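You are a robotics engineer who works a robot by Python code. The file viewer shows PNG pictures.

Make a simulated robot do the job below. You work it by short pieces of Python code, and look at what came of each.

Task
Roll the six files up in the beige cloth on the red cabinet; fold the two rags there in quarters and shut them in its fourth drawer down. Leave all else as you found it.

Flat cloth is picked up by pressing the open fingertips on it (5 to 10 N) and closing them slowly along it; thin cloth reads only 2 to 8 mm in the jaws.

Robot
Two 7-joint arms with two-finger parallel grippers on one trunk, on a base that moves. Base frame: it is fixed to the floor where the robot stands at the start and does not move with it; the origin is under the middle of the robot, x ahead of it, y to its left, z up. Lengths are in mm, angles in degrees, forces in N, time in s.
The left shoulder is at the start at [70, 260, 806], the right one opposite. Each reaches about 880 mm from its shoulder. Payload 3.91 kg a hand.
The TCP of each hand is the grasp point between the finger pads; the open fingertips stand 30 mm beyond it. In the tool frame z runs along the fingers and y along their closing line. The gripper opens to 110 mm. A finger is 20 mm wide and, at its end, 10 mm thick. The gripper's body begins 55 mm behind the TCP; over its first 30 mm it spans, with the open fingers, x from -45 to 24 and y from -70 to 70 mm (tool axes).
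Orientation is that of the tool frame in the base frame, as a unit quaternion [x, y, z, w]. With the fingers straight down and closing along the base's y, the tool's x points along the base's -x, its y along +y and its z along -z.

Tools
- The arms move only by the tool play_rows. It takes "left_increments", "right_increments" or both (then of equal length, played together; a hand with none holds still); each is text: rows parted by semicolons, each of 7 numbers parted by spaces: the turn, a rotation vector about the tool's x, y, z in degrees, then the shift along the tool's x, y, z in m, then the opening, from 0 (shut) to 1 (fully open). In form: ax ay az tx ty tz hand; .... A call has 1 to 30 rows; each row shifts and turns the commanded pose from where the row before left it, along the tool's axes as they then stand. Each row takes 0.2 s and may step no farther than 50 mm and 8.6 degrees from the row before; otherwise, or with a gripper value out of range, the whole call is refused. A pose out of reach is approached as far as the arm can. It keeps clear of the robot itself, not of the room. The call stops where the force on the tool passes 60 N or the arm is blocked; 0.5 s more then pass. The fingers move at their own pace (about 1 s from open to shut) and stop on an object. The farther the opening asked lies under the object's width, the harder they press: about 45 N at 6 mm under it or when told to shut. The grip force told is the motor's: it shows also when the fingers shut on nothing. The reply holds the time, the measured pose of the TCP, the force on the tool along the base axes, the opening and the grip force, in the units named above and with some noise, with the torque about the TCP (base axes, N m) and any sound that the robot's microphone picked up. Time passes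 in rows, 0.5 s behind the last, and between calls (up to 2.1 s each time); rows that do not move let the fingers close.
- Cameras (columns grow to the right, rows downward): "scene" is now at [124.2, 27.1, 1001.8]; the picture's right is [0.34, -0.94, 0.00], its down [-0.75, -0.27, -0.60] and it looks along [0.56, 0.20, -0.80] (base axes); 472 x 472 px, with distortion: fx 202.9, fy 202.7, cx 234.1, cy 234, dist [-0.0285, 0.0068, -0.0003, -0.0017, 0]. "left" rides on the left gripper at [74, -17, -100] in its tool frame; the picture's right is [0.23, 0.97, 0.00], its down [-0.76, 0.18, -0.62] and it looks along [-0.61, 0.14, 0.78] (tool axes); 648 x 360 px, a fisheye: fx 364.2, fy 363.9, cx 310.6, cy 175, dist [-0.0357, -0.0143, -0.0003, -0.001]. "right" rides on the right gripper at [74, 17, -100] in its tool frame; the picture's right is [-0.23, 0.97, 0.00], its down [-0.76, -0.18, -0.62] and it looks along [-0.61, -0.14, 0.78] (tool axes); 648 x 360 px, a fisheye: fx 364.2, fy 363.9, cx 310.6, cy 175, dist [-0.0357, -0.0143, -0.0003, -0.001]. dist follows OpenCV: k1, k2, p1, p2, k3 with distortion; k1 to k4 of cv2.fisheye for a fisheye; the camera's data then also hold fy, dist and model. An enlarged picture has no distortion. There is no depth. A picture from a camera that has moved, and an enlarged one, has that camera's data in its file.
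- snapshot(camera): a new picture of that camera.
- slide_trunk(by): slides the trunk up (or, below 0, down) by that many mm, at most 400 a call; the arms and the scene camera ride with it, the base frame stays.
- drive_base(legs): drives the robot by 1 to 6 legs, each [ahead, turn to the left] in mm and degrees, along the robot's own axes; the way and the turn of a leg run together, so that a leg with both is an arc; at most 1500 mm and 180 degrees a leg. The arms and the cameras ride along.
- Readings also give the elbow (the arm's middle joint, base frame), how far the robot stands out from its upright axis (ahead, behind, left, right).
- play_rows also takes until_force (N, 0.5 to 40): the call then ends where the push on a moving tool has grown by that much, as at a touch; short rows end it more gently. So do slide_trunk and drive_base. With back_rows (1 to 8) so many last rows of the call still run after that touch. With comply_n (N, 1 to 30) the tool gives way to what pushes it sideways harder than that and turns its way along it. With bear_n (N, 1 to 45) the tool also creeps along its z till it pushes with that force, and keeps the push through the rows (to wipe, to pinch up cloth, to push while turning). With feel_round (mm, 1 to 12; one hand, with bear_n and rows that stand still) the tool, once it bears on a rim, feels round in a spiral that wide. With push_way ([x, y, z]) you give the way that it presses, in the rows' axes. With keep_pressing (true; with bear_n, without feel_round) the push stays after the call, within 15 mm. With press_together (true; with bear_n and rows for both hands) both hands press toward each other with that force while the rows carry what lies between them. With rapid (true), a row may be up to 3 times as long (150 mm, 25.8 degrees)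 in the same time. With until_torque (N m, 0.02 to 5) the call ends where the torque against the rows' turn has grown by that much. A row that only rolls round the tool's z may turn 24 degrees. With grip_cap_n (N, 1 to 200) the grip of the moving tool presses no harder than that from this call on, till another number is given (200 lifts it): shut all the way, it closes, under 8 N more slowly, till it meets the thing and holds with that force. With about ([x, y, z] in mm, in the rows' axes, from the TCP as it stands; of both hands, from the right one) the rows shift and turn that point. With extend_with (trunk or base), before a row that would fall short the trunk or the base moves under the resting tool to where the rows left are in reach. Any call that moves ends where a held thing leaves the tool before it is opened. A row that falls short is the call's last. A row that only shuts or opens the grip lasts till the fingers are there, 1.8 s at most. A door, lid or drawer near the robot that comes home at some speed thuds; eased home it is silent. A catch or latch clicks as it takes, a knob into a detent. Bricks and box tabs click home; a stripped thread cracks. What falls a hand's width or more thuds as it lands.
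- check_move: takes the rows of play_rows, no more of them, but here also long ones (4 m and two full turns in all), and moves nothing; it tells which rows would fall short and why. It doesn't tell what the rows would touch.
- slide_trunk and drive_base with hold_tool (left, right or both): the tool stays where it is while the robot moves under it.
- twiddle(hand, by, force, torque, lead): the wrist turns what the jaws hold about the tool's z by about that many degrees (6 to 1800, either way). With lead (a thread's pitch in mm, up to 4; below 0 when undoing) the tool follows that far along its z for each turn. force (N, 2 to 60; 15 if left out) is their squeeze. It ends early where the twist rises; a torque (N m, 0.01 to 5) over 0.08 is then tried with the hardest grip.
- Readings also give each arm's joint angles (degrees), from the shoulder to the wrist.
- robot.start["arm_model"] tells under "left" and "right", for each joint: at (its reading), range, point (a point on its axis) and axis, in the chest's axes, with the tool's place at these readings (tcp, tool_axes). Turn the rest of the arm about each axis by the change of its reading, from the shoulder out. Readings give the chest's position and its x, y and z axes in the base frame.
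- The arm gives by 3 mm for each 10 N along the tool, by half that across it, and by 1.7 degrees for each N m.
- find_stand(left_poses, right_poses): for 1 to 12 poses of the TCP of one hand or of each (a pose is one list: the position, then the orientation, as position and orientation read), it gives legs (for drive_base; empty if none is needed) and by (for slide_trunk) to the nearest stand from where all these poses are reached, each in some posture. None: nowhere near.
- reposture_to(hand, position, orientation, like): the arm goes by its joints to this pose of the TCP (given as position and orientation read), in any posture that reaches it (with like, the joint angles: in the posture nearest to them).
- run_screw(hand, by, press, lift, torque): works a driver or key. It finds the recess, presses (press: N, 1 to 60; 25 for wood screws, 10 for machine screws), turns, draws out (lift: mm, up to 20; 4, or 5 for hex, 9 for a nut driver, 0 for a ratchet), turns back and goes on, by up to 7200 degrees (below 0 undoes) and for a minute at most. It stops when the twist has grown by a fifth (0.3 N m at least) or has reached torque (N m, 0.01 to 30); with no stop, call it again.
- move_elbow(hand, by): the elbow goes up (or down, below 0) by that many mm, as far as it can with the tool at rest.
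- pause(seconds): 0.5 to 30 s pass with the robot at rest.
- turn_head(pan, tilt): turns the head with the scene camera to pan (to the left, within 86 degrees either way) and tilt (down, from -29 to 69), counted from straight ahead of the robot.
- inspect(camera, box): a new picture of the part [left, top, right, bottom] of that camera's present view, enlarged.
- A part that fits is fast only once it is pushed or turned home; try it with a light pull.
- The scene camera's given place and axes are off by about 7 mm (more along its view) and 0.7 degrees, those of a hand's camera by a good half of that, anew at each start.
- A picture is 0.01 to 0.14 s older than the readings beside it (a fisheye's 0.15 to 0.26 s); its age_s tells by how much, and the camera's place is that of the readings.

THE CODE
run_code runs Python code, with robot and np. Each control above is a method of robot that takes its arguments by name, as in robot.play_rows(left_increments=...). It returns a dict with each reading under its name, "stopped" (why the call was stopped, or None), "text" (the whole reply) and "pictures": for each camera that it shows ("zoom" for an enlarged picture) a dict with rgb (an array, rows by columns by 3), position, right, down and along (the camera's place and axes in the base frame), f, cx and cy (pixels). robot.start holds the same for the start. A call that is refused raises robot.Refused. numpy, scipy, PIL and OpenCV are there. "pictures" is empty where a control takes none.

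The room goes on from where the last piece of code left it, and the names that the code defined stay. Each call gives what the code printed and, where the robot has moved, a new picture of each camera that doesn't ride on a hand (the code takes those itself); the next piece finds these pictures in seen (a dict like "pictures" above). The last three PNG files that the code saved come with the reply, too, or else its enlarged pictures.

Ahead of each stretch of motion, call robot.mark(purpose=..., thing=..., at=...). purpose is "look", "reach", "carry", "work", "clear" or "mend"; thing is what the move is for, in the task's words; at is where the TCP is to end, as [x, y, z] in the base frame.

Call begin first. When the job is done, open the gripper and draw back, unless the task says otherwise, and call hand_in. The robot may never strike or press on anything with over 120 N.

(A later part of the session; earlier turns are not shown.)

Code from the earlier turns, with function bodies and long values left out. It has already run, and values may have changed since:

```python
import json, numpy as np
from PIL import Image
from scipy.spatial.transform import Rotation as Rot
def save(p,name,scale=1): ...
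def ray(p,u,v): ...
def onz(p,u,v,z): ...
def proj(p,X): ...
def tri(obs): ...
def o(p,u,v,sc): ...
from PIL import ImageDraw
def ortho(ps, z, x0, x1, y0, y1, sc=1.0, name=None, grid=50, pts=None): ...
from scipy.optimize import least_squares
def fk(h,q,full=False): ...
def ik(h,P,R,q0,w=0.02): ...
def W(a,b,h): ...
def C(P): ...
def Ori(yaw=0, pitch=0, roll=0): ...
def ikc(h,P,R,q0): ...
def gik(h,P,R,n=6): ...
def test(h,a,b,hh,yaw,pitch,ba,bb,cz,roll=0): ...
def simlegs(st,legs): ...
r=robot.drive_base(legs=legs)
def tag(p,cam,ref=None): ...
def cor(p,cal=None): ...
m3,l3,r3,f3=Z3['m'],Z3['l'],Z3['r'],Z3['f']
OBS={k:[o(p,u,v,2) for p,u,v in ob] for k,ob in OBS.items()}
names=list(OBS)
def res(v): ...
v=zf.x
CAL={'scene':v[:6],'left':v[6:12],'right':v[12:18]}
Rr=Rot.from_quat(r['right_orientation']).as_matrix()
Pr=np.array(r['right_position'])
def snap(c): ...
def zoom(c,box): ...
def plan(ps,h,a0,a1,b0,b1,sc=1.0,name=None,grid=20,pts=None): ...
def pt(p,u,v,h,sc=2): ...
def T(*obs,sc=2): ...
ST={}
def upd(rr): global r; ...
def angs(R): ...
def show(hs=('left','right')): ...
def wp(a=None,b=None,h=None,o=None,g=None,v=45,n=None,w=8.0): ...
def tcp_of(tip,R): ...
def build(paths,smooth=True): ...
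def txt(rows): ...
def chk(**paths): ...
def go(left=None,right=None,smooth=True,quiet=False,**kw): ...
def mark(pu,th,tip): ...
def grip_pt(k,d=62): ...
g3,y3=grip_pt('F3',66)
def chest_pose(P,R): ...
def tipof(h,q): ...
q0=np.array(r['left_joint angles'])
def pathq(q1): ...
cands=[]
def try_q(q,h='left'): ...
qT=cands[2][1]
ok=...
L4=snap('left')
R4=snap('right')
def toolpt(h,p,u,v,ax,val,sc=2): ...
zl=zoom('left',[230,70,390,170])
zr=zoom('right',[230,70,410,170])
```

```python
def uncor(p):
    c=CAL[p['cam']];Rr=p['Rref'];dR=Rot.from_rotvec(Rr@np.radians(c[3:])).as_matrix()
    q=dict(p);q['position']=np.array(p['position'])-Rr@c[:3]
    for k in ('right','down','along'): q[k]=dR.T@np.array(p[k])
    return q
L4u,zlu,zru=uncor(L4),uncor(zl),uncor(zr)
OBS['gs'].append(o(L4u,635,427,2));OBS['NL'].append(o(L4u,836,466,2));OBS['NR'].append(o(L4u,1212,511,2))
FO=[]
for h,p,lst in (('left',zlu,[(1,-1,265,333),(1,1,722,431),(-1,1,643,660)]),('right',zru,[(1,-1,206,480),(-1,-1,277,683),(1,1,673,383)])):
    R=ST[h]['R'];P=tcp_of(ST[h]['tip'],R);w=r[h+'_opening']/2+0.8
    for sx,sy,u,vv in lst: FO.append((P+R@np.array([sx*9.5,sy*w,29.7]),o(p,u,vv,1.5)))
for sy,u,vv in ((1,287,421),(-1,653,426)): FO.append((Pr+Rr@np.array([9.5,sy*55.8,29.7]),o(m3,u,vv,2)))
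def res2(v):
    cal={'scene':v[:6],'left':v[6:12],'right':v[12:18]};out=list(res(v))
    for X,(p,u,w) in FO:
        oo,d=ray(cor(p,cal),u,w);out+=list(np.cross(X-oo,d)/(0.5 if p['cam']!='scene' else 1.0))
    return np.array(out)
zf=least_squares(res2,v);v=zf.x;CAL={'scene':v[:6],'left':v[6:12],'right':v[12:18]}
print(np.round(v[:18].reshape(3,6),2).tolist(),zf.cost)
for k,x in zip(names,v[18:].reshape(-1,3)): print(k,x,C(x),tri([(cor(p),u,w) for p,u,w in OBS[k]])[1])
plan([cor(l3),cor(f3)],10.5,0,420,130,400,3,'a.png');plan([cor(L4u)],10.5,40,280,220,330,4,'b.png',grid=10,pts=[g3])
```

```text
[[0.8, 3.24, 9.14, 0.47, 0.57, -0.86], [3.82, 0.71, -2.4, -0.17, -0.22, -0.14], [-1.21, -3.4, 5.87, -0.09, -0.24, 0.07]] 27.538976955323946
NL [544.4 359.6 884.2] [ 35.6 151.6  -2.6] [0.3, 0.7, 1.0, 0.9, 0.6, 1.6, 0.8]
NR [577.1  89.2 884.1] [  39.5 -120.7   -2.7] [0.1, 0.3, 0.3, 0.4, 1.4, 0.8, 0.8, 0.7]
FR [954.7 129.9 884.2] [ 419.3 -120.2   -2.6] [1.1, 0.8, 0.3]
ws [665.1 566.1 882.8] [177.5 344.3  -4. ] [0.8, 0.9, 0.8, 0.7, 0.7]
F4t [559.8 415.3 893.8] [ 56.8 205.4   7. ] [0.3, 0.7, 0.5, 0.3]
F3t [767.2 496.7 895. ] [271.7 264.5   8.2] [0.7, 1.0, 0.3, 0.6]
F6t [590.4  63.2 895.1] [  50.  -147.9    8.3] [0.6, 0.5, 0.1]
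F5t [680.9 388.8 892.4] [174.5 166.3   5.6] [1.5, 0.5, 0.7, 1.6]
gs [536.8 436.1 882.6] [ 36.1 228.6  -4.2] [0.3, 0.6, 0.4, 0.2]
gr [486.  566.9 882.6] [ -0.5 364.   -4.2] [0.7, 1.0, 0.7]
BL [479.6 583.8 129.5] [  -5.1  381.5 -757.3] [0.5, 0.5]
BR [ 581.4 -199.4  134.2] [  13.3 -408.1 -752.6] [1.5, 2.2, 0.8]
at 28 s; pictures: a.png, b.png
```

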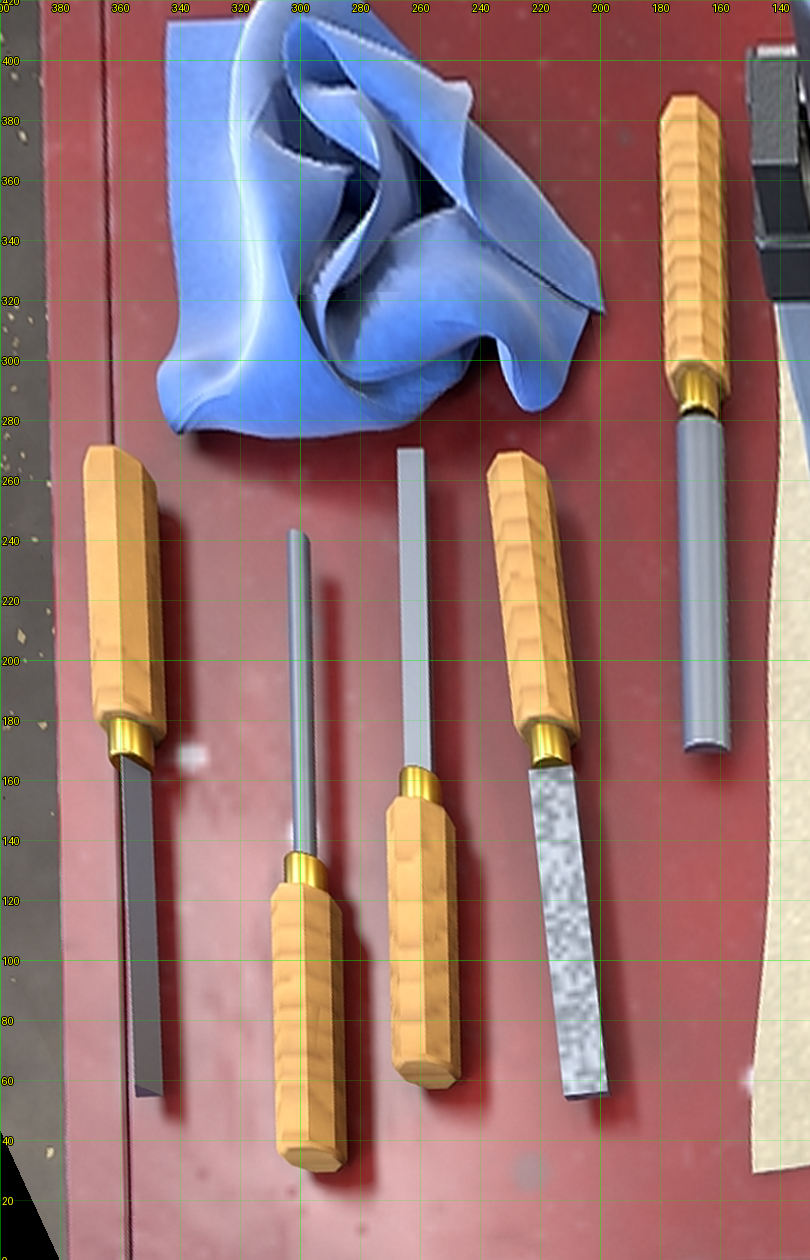

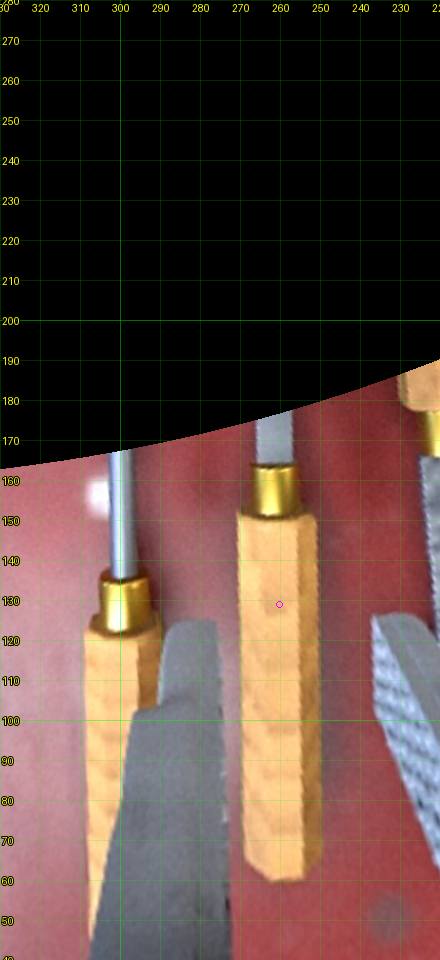

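```python
ZT=883.;upd(r)
mark('reach','the flat file',(129,260.7,2))
go(left=[wp(129,260.7,14,v=15)],quiet=True)
go(left=[wp(h=-4,v=2)],until_force=3)
print(r['text'])
```

```text
left tip [129.  261.1   2.2] ypr [-178.4   -0.    -0.1] open 30.8 grip 0.5 F [0.4 0.1 0.1] q [ 108   29 -125  114  -60    4   -7]
t 31.4 stopped stopped in row 8 (left hand): the force on the tool changed by as much as was asked; the commanded pose now lies on the row's line, as far along as the tool got ["left joints allow a turn about the tool's z of: [170.0, -180.0]", "stopped in row 8 (left hand): the force on the tool changed by as much as was asked; the commanded pose now lies on the row's line, as far along as the tool got"]
clock: 31.4
left_position: [625.7, 478.3, 915.2]
left_orientation: [0.998, 0.067, 0.0, 0.001]
left_wrist_force: [0.4, 0.1, 0.1]
left_wrist_torque: [0.03, -0.01, 0.0]
left_opening: 30.8
left_finger_force: 0.5
left_joint angles: [108.3, 29.0, -125.2, 114.4, -59.9, 4.3, -7.2]
left_elbow: [530.0, 661.0, 1296.0]
right_position: [738.6, 81.8, 975.9]
right_orientation: [0.998, 0.065, 0.001, 0.0]
right_wrist_force: [0.0, -0.1, 0.1]
right_wrist_torque: [0.01, -0.01, 0.01]
right_opening: 34.0
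right_finger_force: 0.1
right_joint angles: [114.4, 18.3, -125.7, 98.8, -59.5, 18.7, -12.6]
right_elbow: [628.0, -109.0, 1341.0]
left joints allow a turn about the tool's z of: [170.0, -180.0]
trunk travel left (down, up): [-716.0, 224.0]
robot x, y, heading: [177.4, 200.4, 6.6]
stands out: [640.0, 280.0, 500.0, 430.0]
chest position: [178.8, 197.3, 1205.5]
chest axes: [[0.9936, 0.1132, -0.0001], [-0.1132, 0.9936, 0.0], [0.0001, 0.0, 1.0]]
head pan, tilt: [0.0, 50.1]
stopped in row 8 (left hand): the force on the tool changed by as much as was asked; the commanded pose now lies on the row's line, as far along as the tool got
at 31 s; pictures: scene
```

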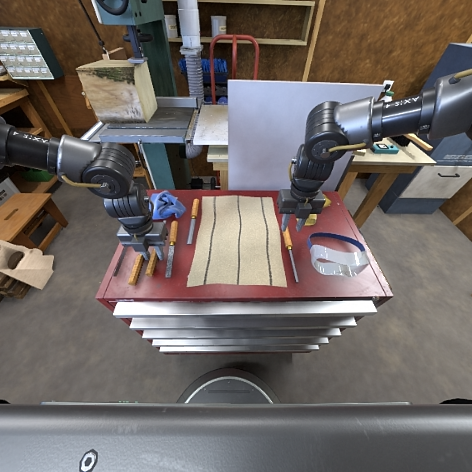

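```python
ZT=884.8;upd(r)
g6,y6=grip_pt('F6',64)
mark('reach','the square file and the flat file',(g6[0],g6[1],3))
go(left=[wp(),wp(h=3),wp(g=12)],right=[wp(g6[0],g6[1]+.3,22,v=22),wp(h=3,v=10),wp(g=12)])
go(left=[wp(n=2)],right=[wp(n=2)]) if r['right_finger_force']<20 or r['left_finger_force']<20 else None
```

```text
left tip [128.6 260.6   3.3] ypr [-178.5   -0.    -0.2] open 18.2 grip 45.7 F [0.4 0.2 1.5] q [ 109   29 -125  115  -60    5   -7]
right tip [ 197.  -144.8    3. ] ypr [-178.6    0.1   -0.1] open 18.2 grip 45.2 F [-0.1  0.   0.5] q [ 108   18 -127   98  -57   13  -13]
t 33.8 stopped None ["left joints allow a turn about the tool's z of: [170.0, -180.0]", "right joints allow a turn about the tool's z of: [190.0, -160.0]"]
at 34 s; pictures: scene
```

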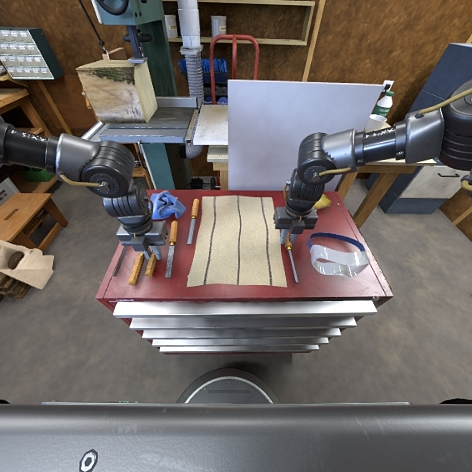

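```python
mark('carry','the square file to the beige cloth',(168,-30,5))
go(right=[wp(h=25,v=12),wp(182,-90,50,(-225,0)),wp(168,-30,30,(-270,0)),wp(h=10,v=12)],quiet=True)
go(right=[wp(h=1,v=2)],until_force=2.5)
```

```text
right tip [168.3 -29.3   3.9] ypr [89.8 -0.2 -0.1] open 18.2 grip 44.6 F [-0.2 -0.1  0.6] q [ 100    6 -112   93  -69    9   87]
t 39.0 stopped stopped in row 5 (right hand): the force on the tool changed by as much as was asked; the commanded pose now lies on the row's line, as far along as the tool got ["right joints allow a turn about the tool's z of: [90.0, -270.0]", "stopped in row 5 (right hand): the force on the tool changed by as much as was asked; the commanded pose now lies on the row's line, as far along as the tool got"]
at 39 s; pictures: scene
```

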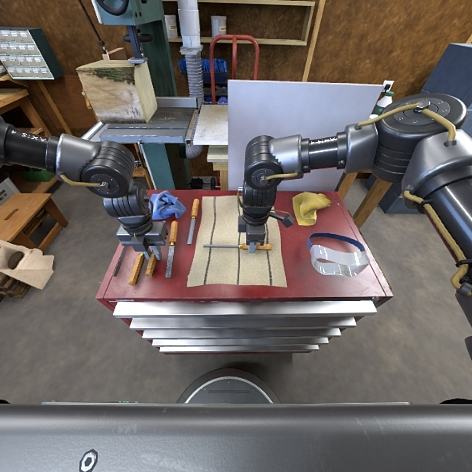

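```python
mark('clear','the square file',(75,-180,75))
go(right=[wp(g=27),wp(n=1),wp(h=45,v=15),wp(75,-180,75,g=36)],quiet=True)
mark('carry','the flat file to the beige cloth',(201.5,-28,5))
go(left=[wp(h=36,v=14),wp(160,130,55,(-135,0)),wp(201.5,-28,40,(-90,0)),wp(h=30,v=10)],quiet=True)
zz=zoom('left',[200,20,440,260]);save(zz,'a.png',1.5)
zs=zoom('scene',[180,190,300,310]);save(zs,'b.png',2)
plan([snap('left')],11.5,130,240,-110,60,4,'c.png',grid=10);show()
```

```text
left tip [201.4 -27.4  29.4] ypr [-89.7   0.2   0.1] open 18.2 grip 44.9 F [ 0.2 -0.  -0.5] q [ 102  -14 -115   66  -69   22   81]
right tip [  75.  -180.3   73.8] ypr [89.8  0.   0.2] open 36.2 grip 0.0 F [0.  0.  0.1] q [ 115   31 -115  130  -68    9   96]
t 45.5 stopped None ["left joints allow a turn about the tool's z of: [150.0, -100.0]"]
at 45 s; pictures: scene, a.png, b.png, c.png
```

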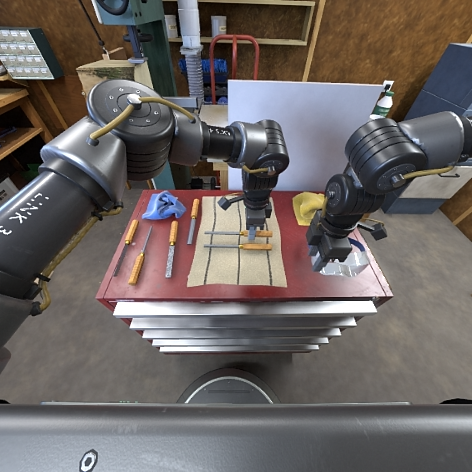

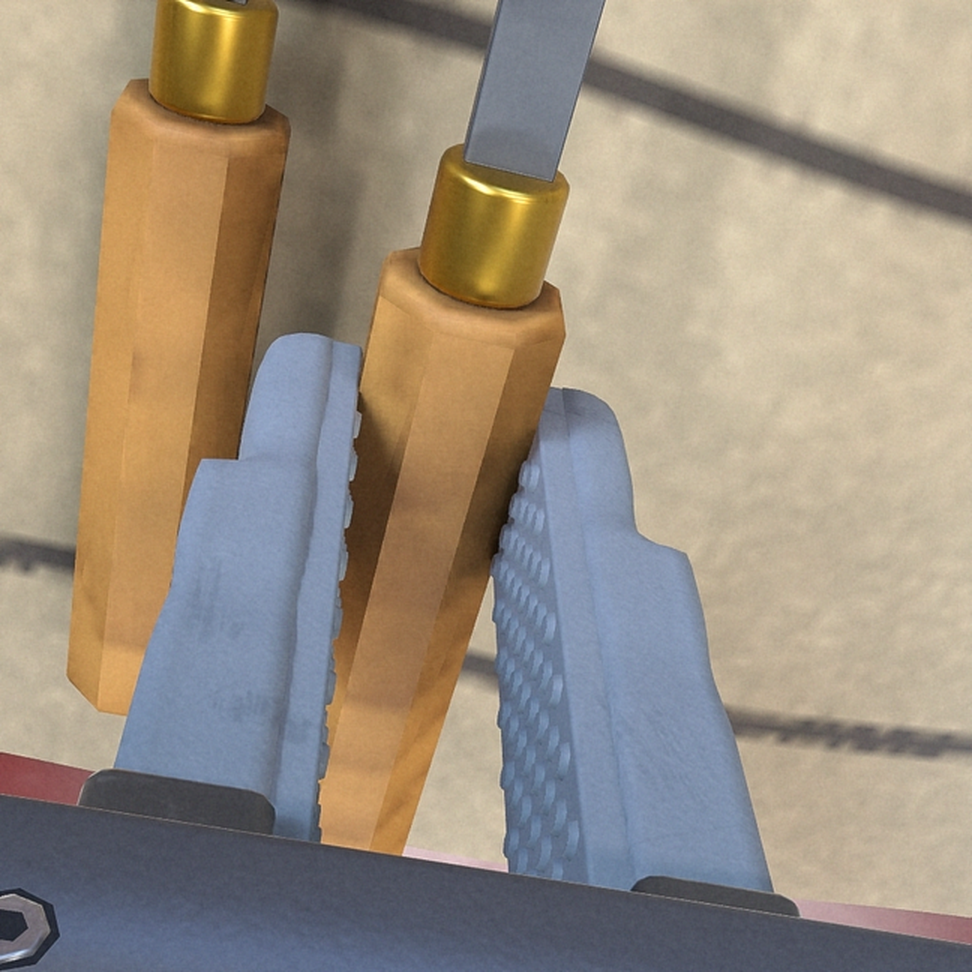

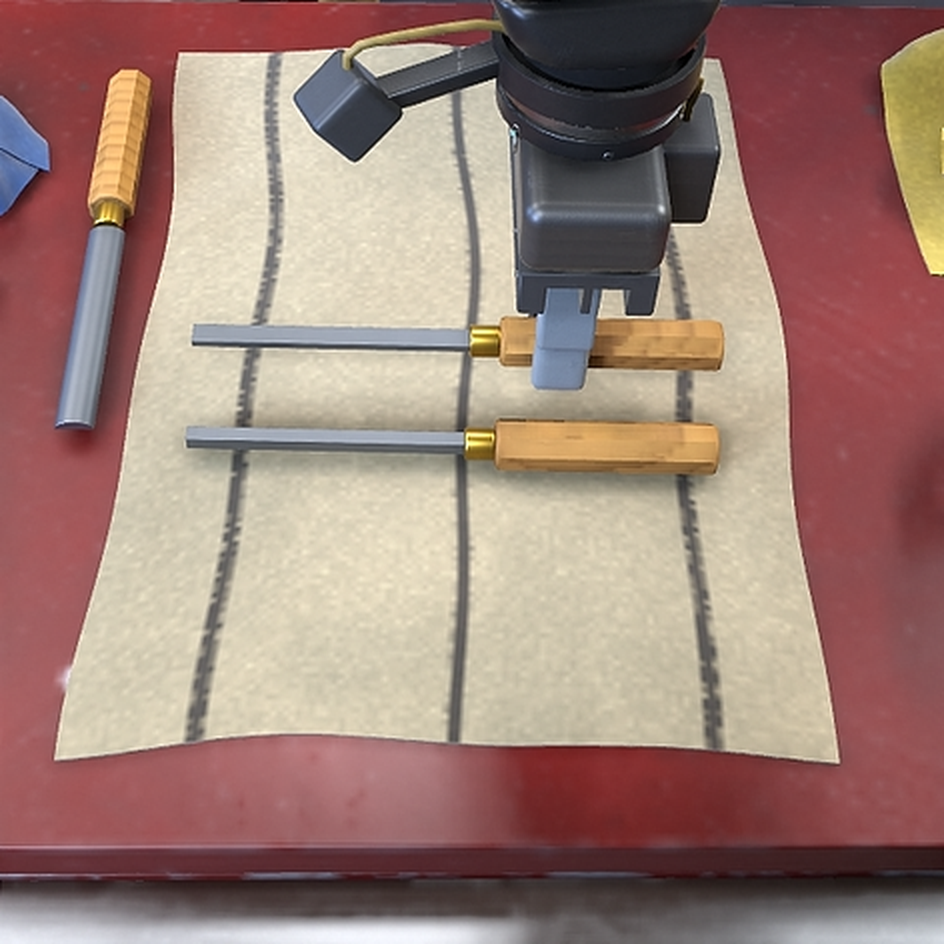

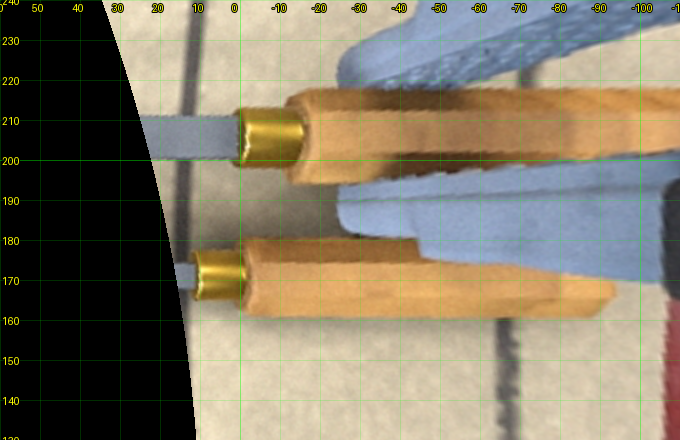

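```python
go(left=[wp(203.7,-28,11,(-90,0),v=10)],quiet=True)
go(left=[wp(h=1,v=2)],until_force=2.5)
g1,y1=grip_pt('F1',64)
mark('reach','the three-square file',(g1[0],g1[1],8))
go(left=[wp(g=23.5),wp(n=1),wp(h=45,v=15),wp(205,170,70,(-135,0),34),wp(g1[0],g1[1],45,(y1-180,0),34),wp(h=36,v=10)])
plan([snap('left')],10,140,290,310,400,4,'a.png',grid=10,pts=[g1])
zs=zoom('scene',[180,190,300,310]);plan([zs],11.5,130,260,-130,150,4,'b.png',grid=10)
```

```text
left tip [204.1 -29.2   4.5] ypr [-89.9  -0.2   0.1] open 18.2 grip 45.0 F [0.  0.2 1.1] q [ 100  -15 -116   63  -68   22   80]
t 47.9 stopped stopped in row 5 (left hand): the force on the tool changed by as much as was asked; the commanded pose now lies on the row's line, as far along as the tool got ["left joints allow a turn about the tool's z of: [270.0, -100.0]", "stopped in row 5 (left hand): the force on the tool changed by as much as was asked; the commanded pose now lies on the row's line, as far along as the tool got"]
left tip [207.2 358.5  35. ] ypr [-177.8   -0.2   -0.2] open 35.2 grip 0.0 F [ 0.3 -0.1  0.1] q [ 111   36 -127   95  -64   15  -31]
t 52.4 stopped None ["left joints allow a turn about the tool's z of: [140.0, -210.0]"]
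at 52 s; pictures: scene, a.png, b.png
```

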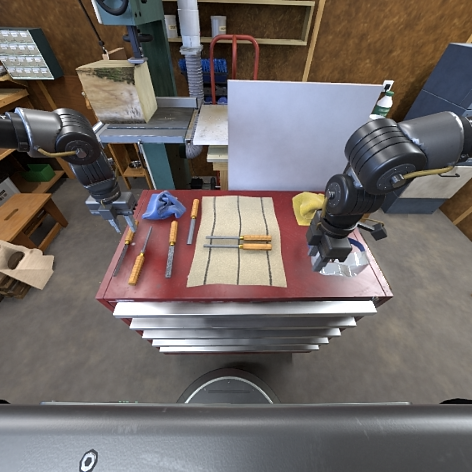

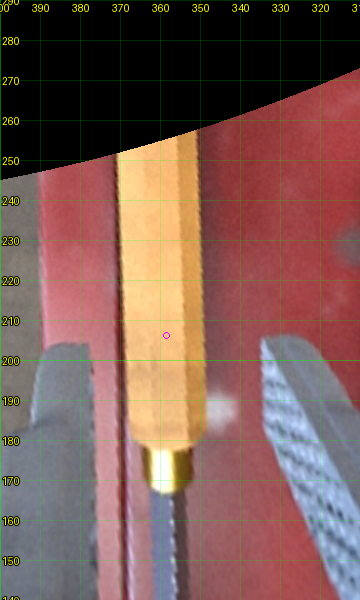

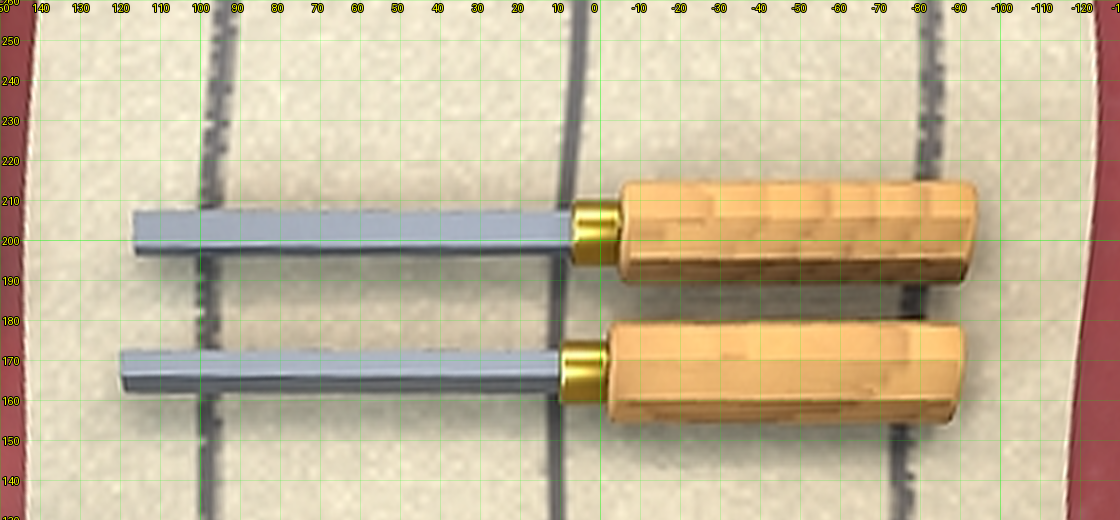

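```python
go(left=[wp(206,359.3,8.5,v=10),wp(g=12),wp(n=1)])
mark('carry','the three-square file to the beige cloth',(186.8,54,14))
go(left=[wp(h=45,v=14),wp(195,200,60,(-135,0)),wp(186.8,54,50,(-90,0)),wp(h=35,v=8)])
plan([snap('left')],11.5,140,240,-100,130,4,'a.png',grid=10)
zs=zoom('scene',[180,190,300,310]);save(zs,'b.png',2)
```

```text
left tip [206.7 359.4   8.6] ypr [-177.8   -0.2   -0.2] open 18.2 grip 45.2 F [-0.1 -0.4  0.3] q [ 106   36 -124   93  -65   12  -33]
t 54.5 stopped None ["left joints allow a turn about the tool's z of: [140.0, -210.0]"]
left tip [185.3  53.5  33.6] ypr [-90.2   0.2   0.3] open 18.2 grip 45.0 F [ 0.2 -0.  -0.4] q [ 104    0 -113   85  -68   16   85]
t 58.4 stopped None ["left joints allow a turn about the tool's z of: [270.0, -90.0]"]
at 58 s; pictures: scene, a.png, b.png
```

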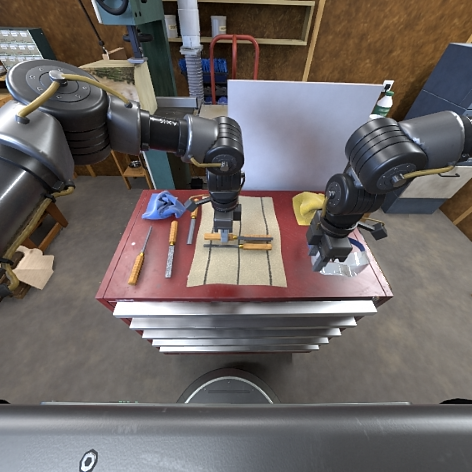

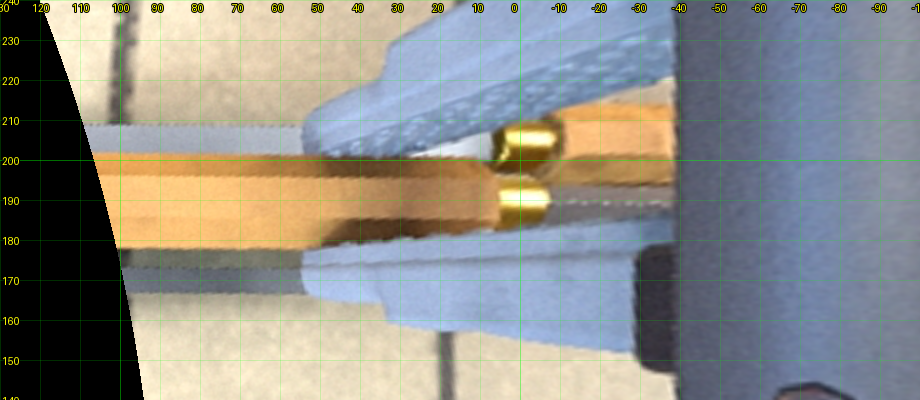

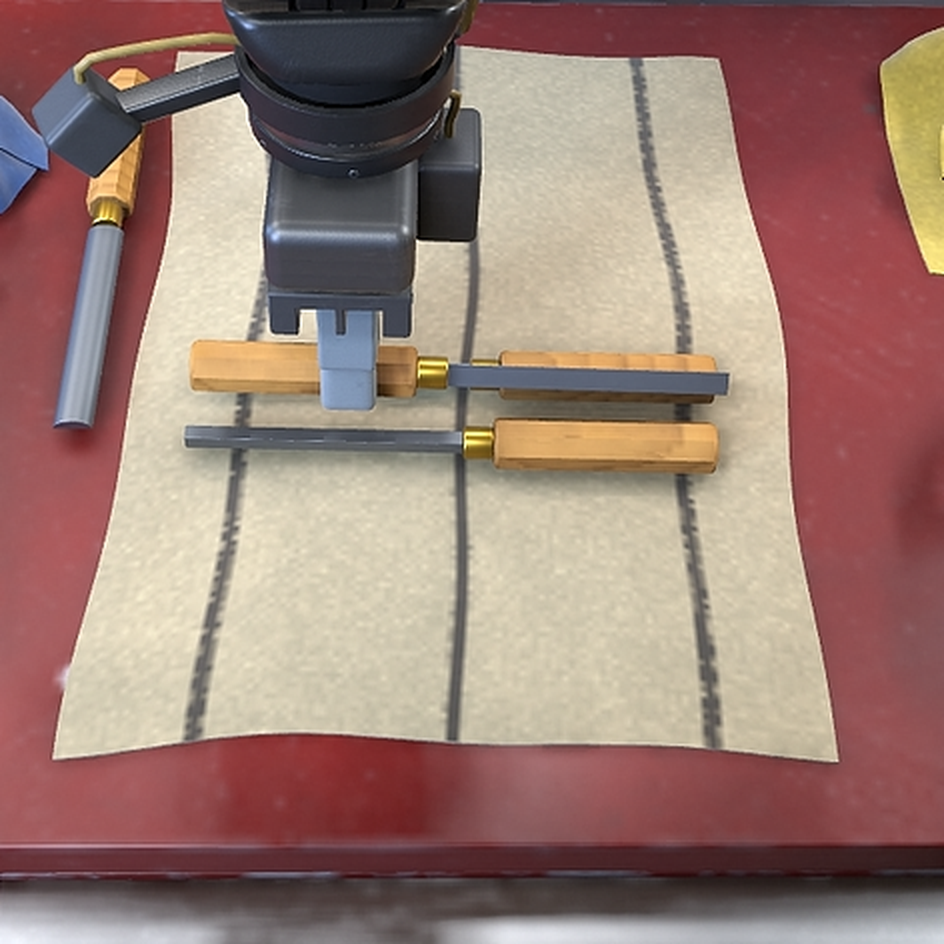

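```python
go(left=[wp(186.6,54,20,(-90,0),v=8),wp(h=13.8,v=4),wp(n=1)])
g5,y5=grip_pt('F5',64)
mark('reach','the half-round file',(g5[0],g5[1],8.5))
go(left=[wp(g=24),wp(n=1),wp(h=50,v=15),wp(260,115,65,(-135,0),30),wp(g5[0],g5[1],45,(y5-180,0),30),wp(h=36,v=10)])
plan([snap('left')],10,260,400,130,220,4,'a.png',grid=10,pts=[g5])
plan([zoom('scene',[180,190,300,310])],11.5,130,260,-130,150,4,'b.png',grid=10)
```

```text
left tip [187.6  54.5  13.8] ypr [-90.2   0.1  -0.2] open 18.2 grip 45.6 F [ 0.1  0.1 -0.6] q [ 102    0 -114   84  -67   14   84]
t 59.4 stopped None ["left joints allow a turn about the tool's z of: [270.0, -90.0]"]
left tip [321.2 169.   36. ] ypr [-178.2   -0.3    0.1] open 31.2 grip 0.0 F [ 0.1 -0.1 -0.1] q [ 103   -1 -131   51  -64   36  -34]
t 63.7 stopped None ["left joints allow a turn about the tool's z of: [150.0, -220.0]"]
at 64 s; pictures: scene, a.png, b.png
```

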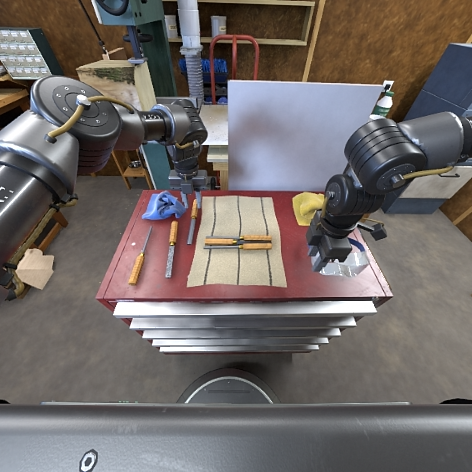

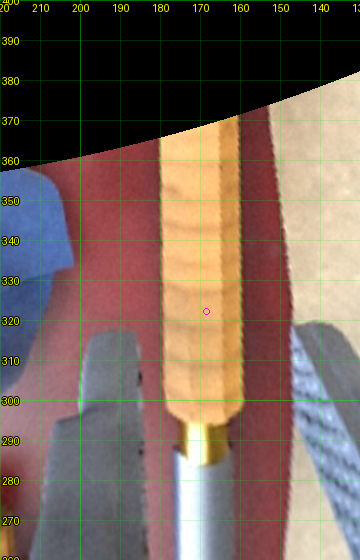

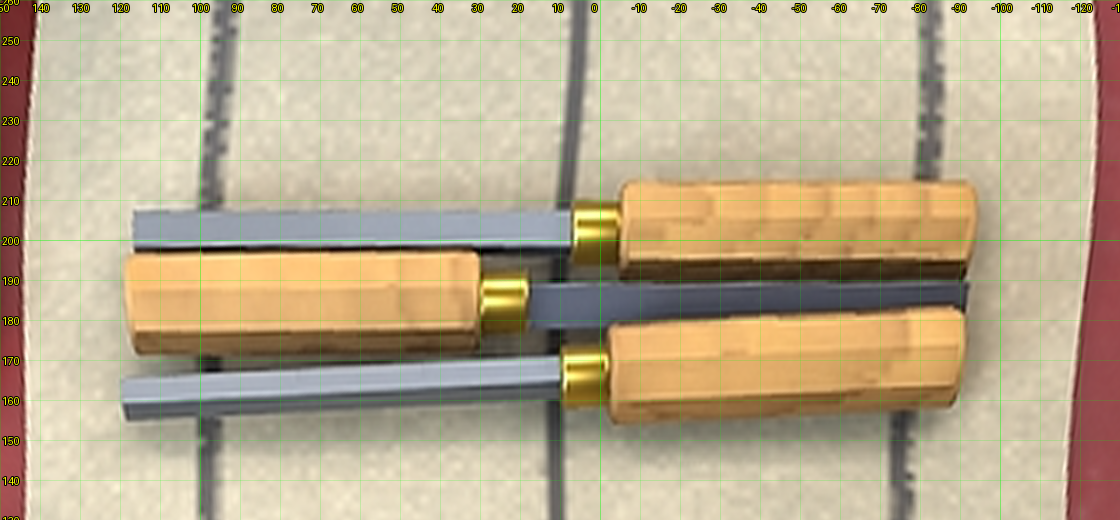

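```python
go(left=[wp(322,169.3,8.5,v=10),wp(g=12),wp(n=1)])
mark('carry','the half-round file to the beige cloth',(222.8,54,13.5))
go(left=[wp(h=45,v=14),wp(270,110,55,(-135,0)),wp(222.8,54,45,(-90,0)),wp(h=32,v=8)],quiet=True)
go(left=[wp(222.8,54,20,(-90,0),v=8),wp(h=13.8,v=4),wp(n=1)])
g2,y2=grip_pt('F2',64)
mark('reach','the round file',(g2[0],g2[1],8.5))
go(left=[wp(g=23.5),wp(n=1),wp(h=50,v=15),wp(160,180,65,(-135,0),34),wp(g2[0],g2[1],45,(y2-180,0),34),wp(h=36,v=10)])
plan([snap('left')],10,20,160,260,340,4,'a.png',grid=10,pts=[g2])
plan([zoom('scene',[180,190,300,310])],11.5,130,260,-130,150,4,'b.png',grid=10)
```

```text
left tip [321.8 169.1   9. ] ypr [-178.    -0.3    0.1] open 18.4 grip 45.4 F [-0.4 -0.1  0.4] q [  99   -1 -129   48  -65   33  -36]
t 65.8 stopped None ["left joints allow a turn about the tool's z of: [150.0, -220.0]"]
left tip [222.5  53.2  14.4] ypr [-90.2   0.2  -0. ] open 18.4 grip 45.2 F [ 0.2 -0.1 -0.7] q [ 102   -3 -116   74  -67   18   77]
t 70.7 stopped None ["left joints allow a turn about the tool's z of: [270.0, -100.0]"]
left tip [ 97.6 298.3  36.4] ypr [-178.6    0.1   -0.1] open 34.2 grip 0.1 F [ 0.1 -0.1  0. ] q [ 114   37 -125  124  -63    5   -7]
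t 75.0 stopped None ["left joints allow a turn about the tool's z of: [160.0, -180.0]"]
at 75 s; pictures: scene, a.png, b.png
```

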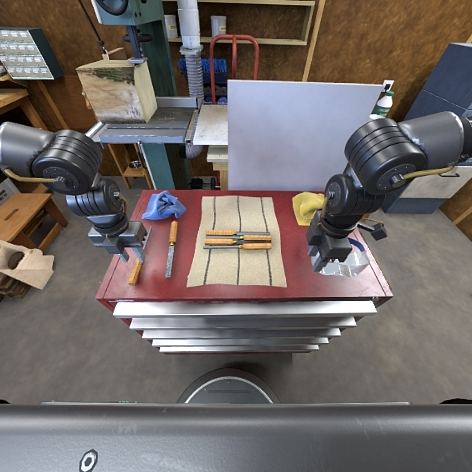

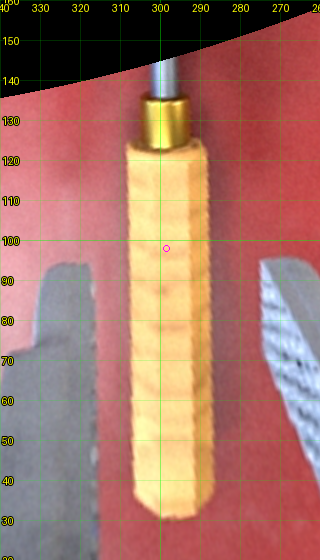

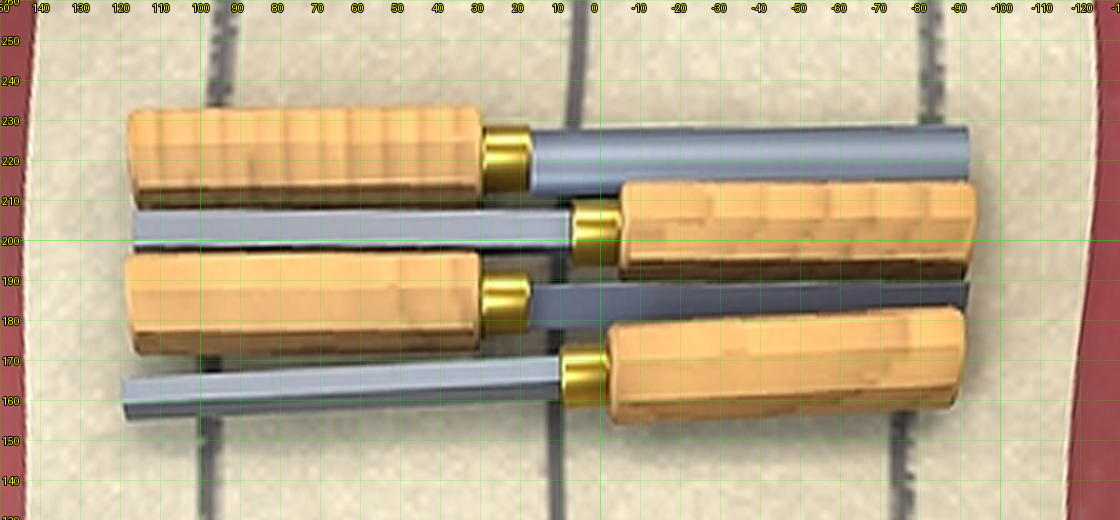

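```python
go(left=[wp(97.5,297.8,7.5,v=10),wp(g=12),wp(n=1)],quiet=True);hg=ST['left']['tip'][2];print(hg,r['left_opening'])
mark('carry','the round file to the beige cloth',(187,-28,23))
go(left=[wp(h=50,v=15),wp(140,135,70,(-135,0)),wp(187,-28,60,(-90,0)),wp(h=45,v=8)],quiet=True)
go(left=[wp(187,-28,31,(-90,0),v=8)],quiet=True)
go(left=[wp(h=hg+14,v=2)],until_force=2)
g4,y4=grip_pt('F4',64)
mark('reach','the rasp',(g4[0],g4[1],9))
go(left=[wp(g=23.5),wp(n=1),wp(h=60,v=15),wp(195,100,70,(-132,0),34),wp(g4[0],g4[1],45,(y4-180,0),34),wp(h=36,v=10)])
plan([snap('left')],10,140,280,180,260,4,'a.png',grid=10,pts=[g4])
save(zoom('scene',[190,210,290,270]),'b.png',2)
```

```text
7.500059978347849 18.2
left tip [187.4 -27.6  22.7] ypr [-89.9  -0.2   0. ] open 18.2 grip 44.9 F [0.  0.  0.7] q [ 101  -13 -112   69  -70   19   83]
t 83.6 stopped stopped in row 5 (left hand): the force on the tool changed by as much as was asked; the commanded pose now lies on the row's line, as far along as the tool got ["left joints allow a turn about the tool's z of: [160.0, -90.0]", "stopped in row 5 (left hand): the force on the tool changed by as much as was asked; the commanded pose now lies on the row's line, as far along as the tool got"]
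left tip [202.5 220.9  36.7] ypr [-173.7    0.2    0.1] open 34.2 grip 0.0 F [ 0.2 -0.  -0.1] q [ 110   20 -124   97  -61   16   -8]
t 87.9 stopped None ["left joints allow a turn about the tool's z of: [170.0, -180.0]"]
at 88 s; pictures: scene, a.png, b.png
```

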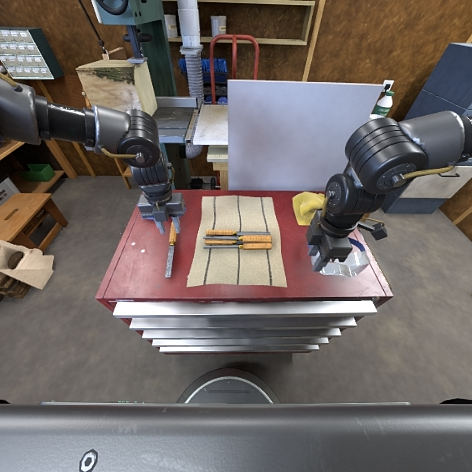

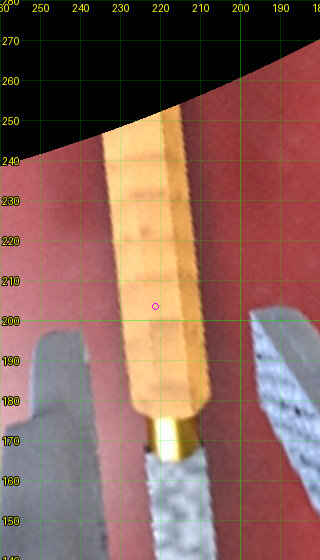

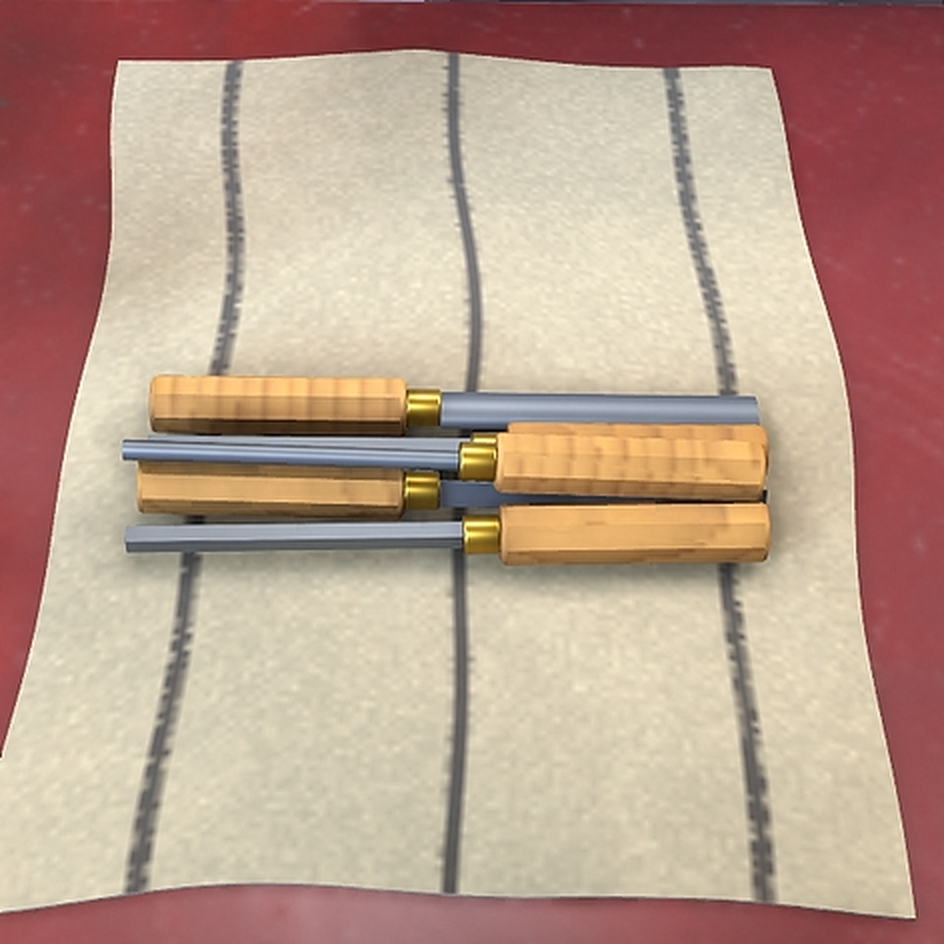

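```python
go(left=[wp(202.5,220.3,9,v=10),wp(g=12),wp(n=1)],quiet=True);hg=ST['left']['tip'][2];print(hg,r['left_opening'])
zs=zoom('scene',[190,210,290,270]);plan([zs],25,130,260,-130,150,4,'b.png',grid=10)
mark('carry','the rasp to the beige cloth',(205.5,54,29))
go(left=[wp(h=55,v=16),wp(204,140,68,(-132,0)),wp(205.5,54,62,(-90,0)),wp(h=50,v=8)])
plan([snap('left')],25,150,250,-80,130,4,'a.png',grid=10)
```

```text
9.000480036002728 18.4
left tip [205.2  53.8  50.1] ypr [-90.1  -0.2  -0.1] open 18.4 grip 44.7 F [ 0.1 -0.3 -0.8] q [ 107   -2 -115   80  -67   21   82]
t 93.7 stopped None ["left joints allow a turn about the tool's z of: [270.0, -90.0]"]
at 94 s; pictures: scene, b.png, a.png
```

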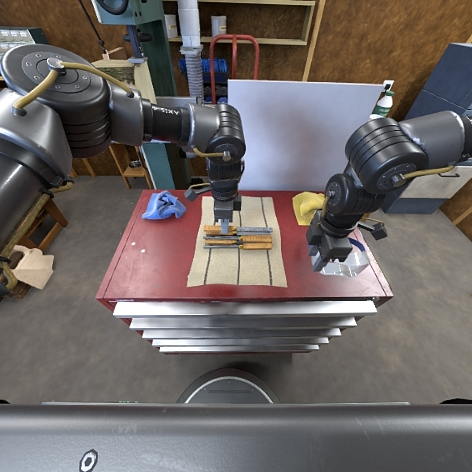

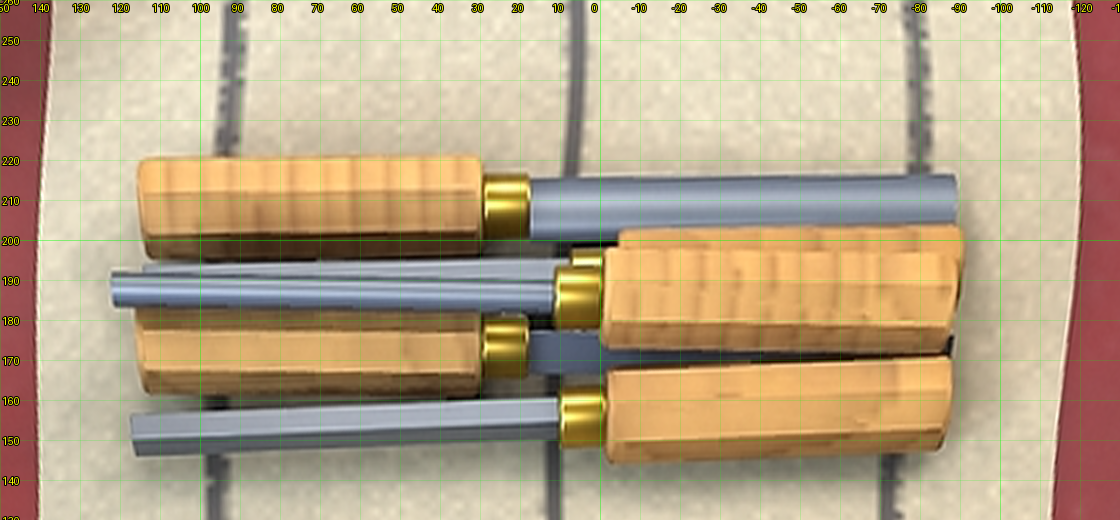

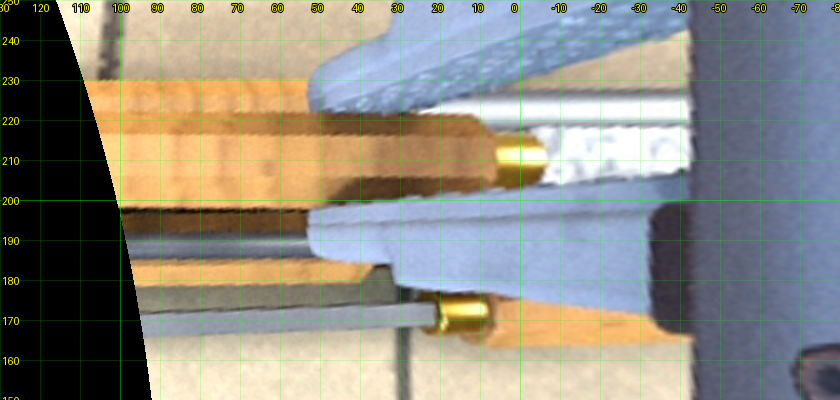

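```python
go(left=[wp(205.5,54,36,(-90,0),v=8),wp(h=29.8,v=3),wp(n=1)])
mark('clear','the rasp',(70,150,75))
go(left=[wp(g=23.5),wp(n=2),wp(h=65,v=15),wp(70,150,75,g=36)])
zs=zoom('scene',[180,190,300,310]);save(zs,'a.png',2);plan([zs],1.3,0,440,-150,180,2.5,'b.png',grid=20)
```

```text
left tip [205.3  54.4  30.3] ypr [-90.1   0.4   0.1] open 18.4 grip 45.0 F [ 0.2 -0.1 -0.8] q [ 104   -2 -116   80  -66   18   82]
t 95.3 stopped None ["left joints allow a turn about the tool's z of: [270.0, -90.0]"]
left tip [ 70.  150.6  75.6] ypr [-90.1  -0.   -0.2] open 36.2 grip 0.0 F [ 0.2 -0.   0. ] q [ 111   17 -107  124  -70   11  105]
t 98.5 stopped None ["left joints allow a turn about the tool's z of: [280.0, -60.0]"]
at 99 s; pictures: scene, a.png, b.png
```

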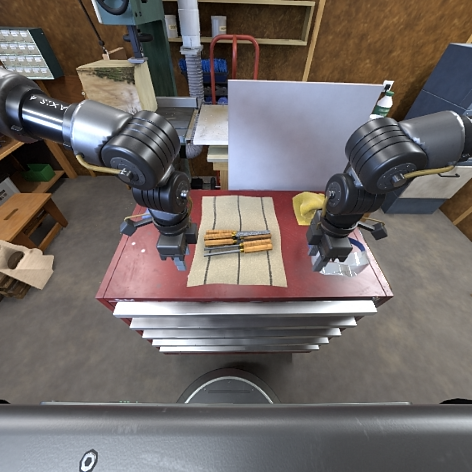

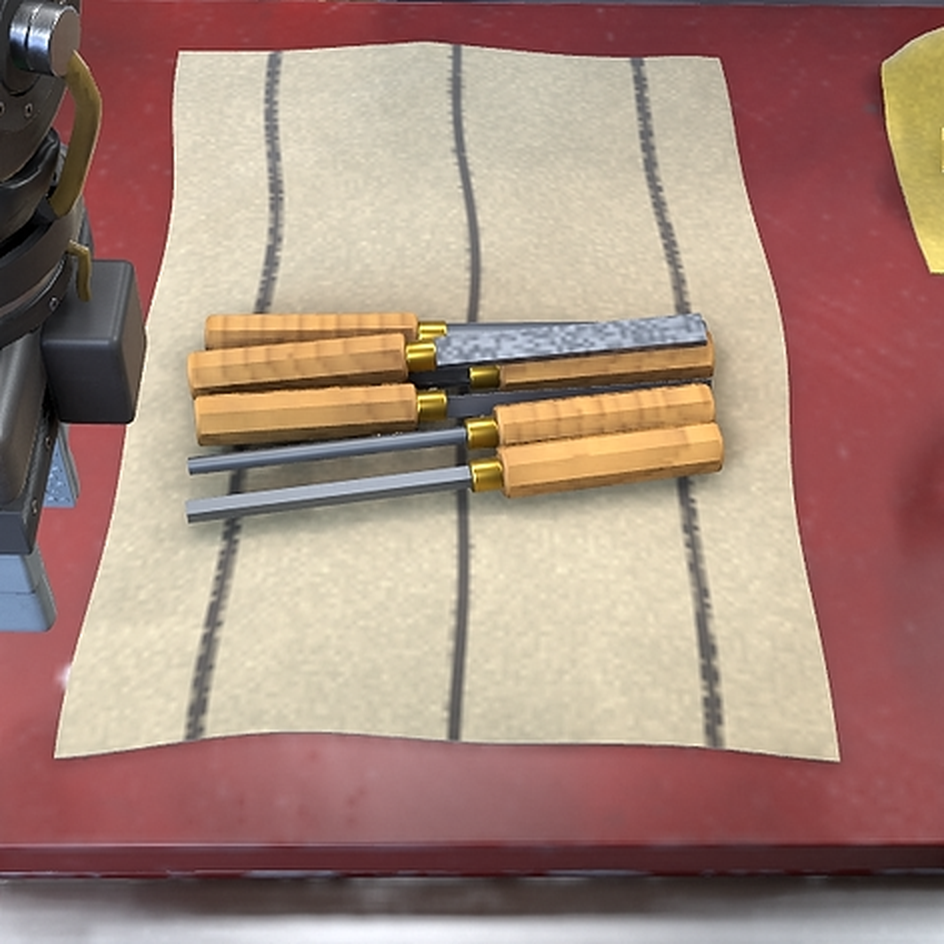

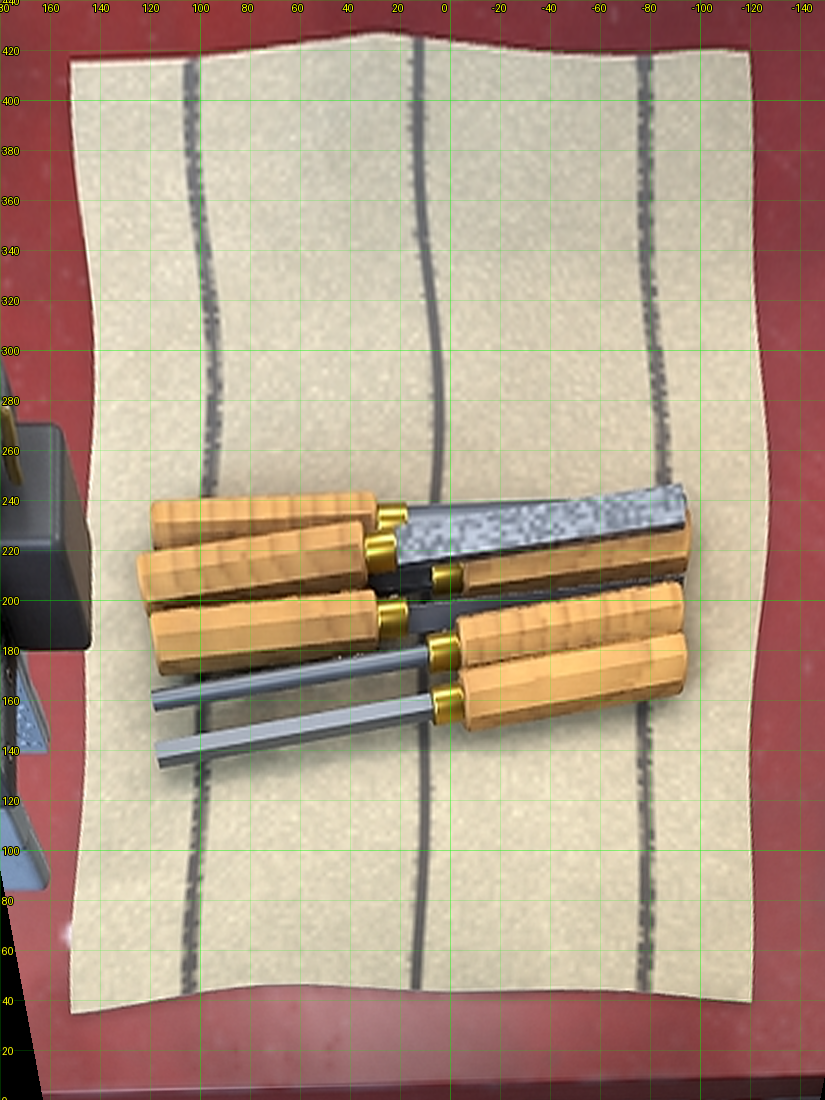

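```python
bL,bR=117,-93
mark('reach','the near edge of the beige cloth',(64,bL,1))
go(left=[wp(63.5,bL,30,(-90,0),32,v=35),wp(h=5,v=12)],right=[wp(65.5,bR,30,(90,0),32,v=35),wp(h=5,v=12)])
save(zoom('scene',[170,220,310,310]),'a.png',2);save(snap('left'),'b.png',1.5);save(snap('right'),'c.png',1.5)
```

```text
left tip [ 63.  116.5   4.4] ypr [-90.1  -0.1  -0.1] open 33.2 grip 0.0 F [ 0.3 -0.1 -0.3] q [ 102   10 -112  120  -67    1  107]
right tip [ 66.2 -93.1   4.4] ypr [89.8 -0.1  0.1] open 33.2 grip 0.1 F [ 0.2 -0.   0. ] q [ 104   16 -114  124  -66    0  105]
t 100.1 stopped None ["left joints allow a turn about the tool's z of: [280.0, -60.0]", "right joints allow a turn about the tool's z of: [60.0, -280.0]"]
at 100 s; pictures: scene, a.png, b.png, c.png
```

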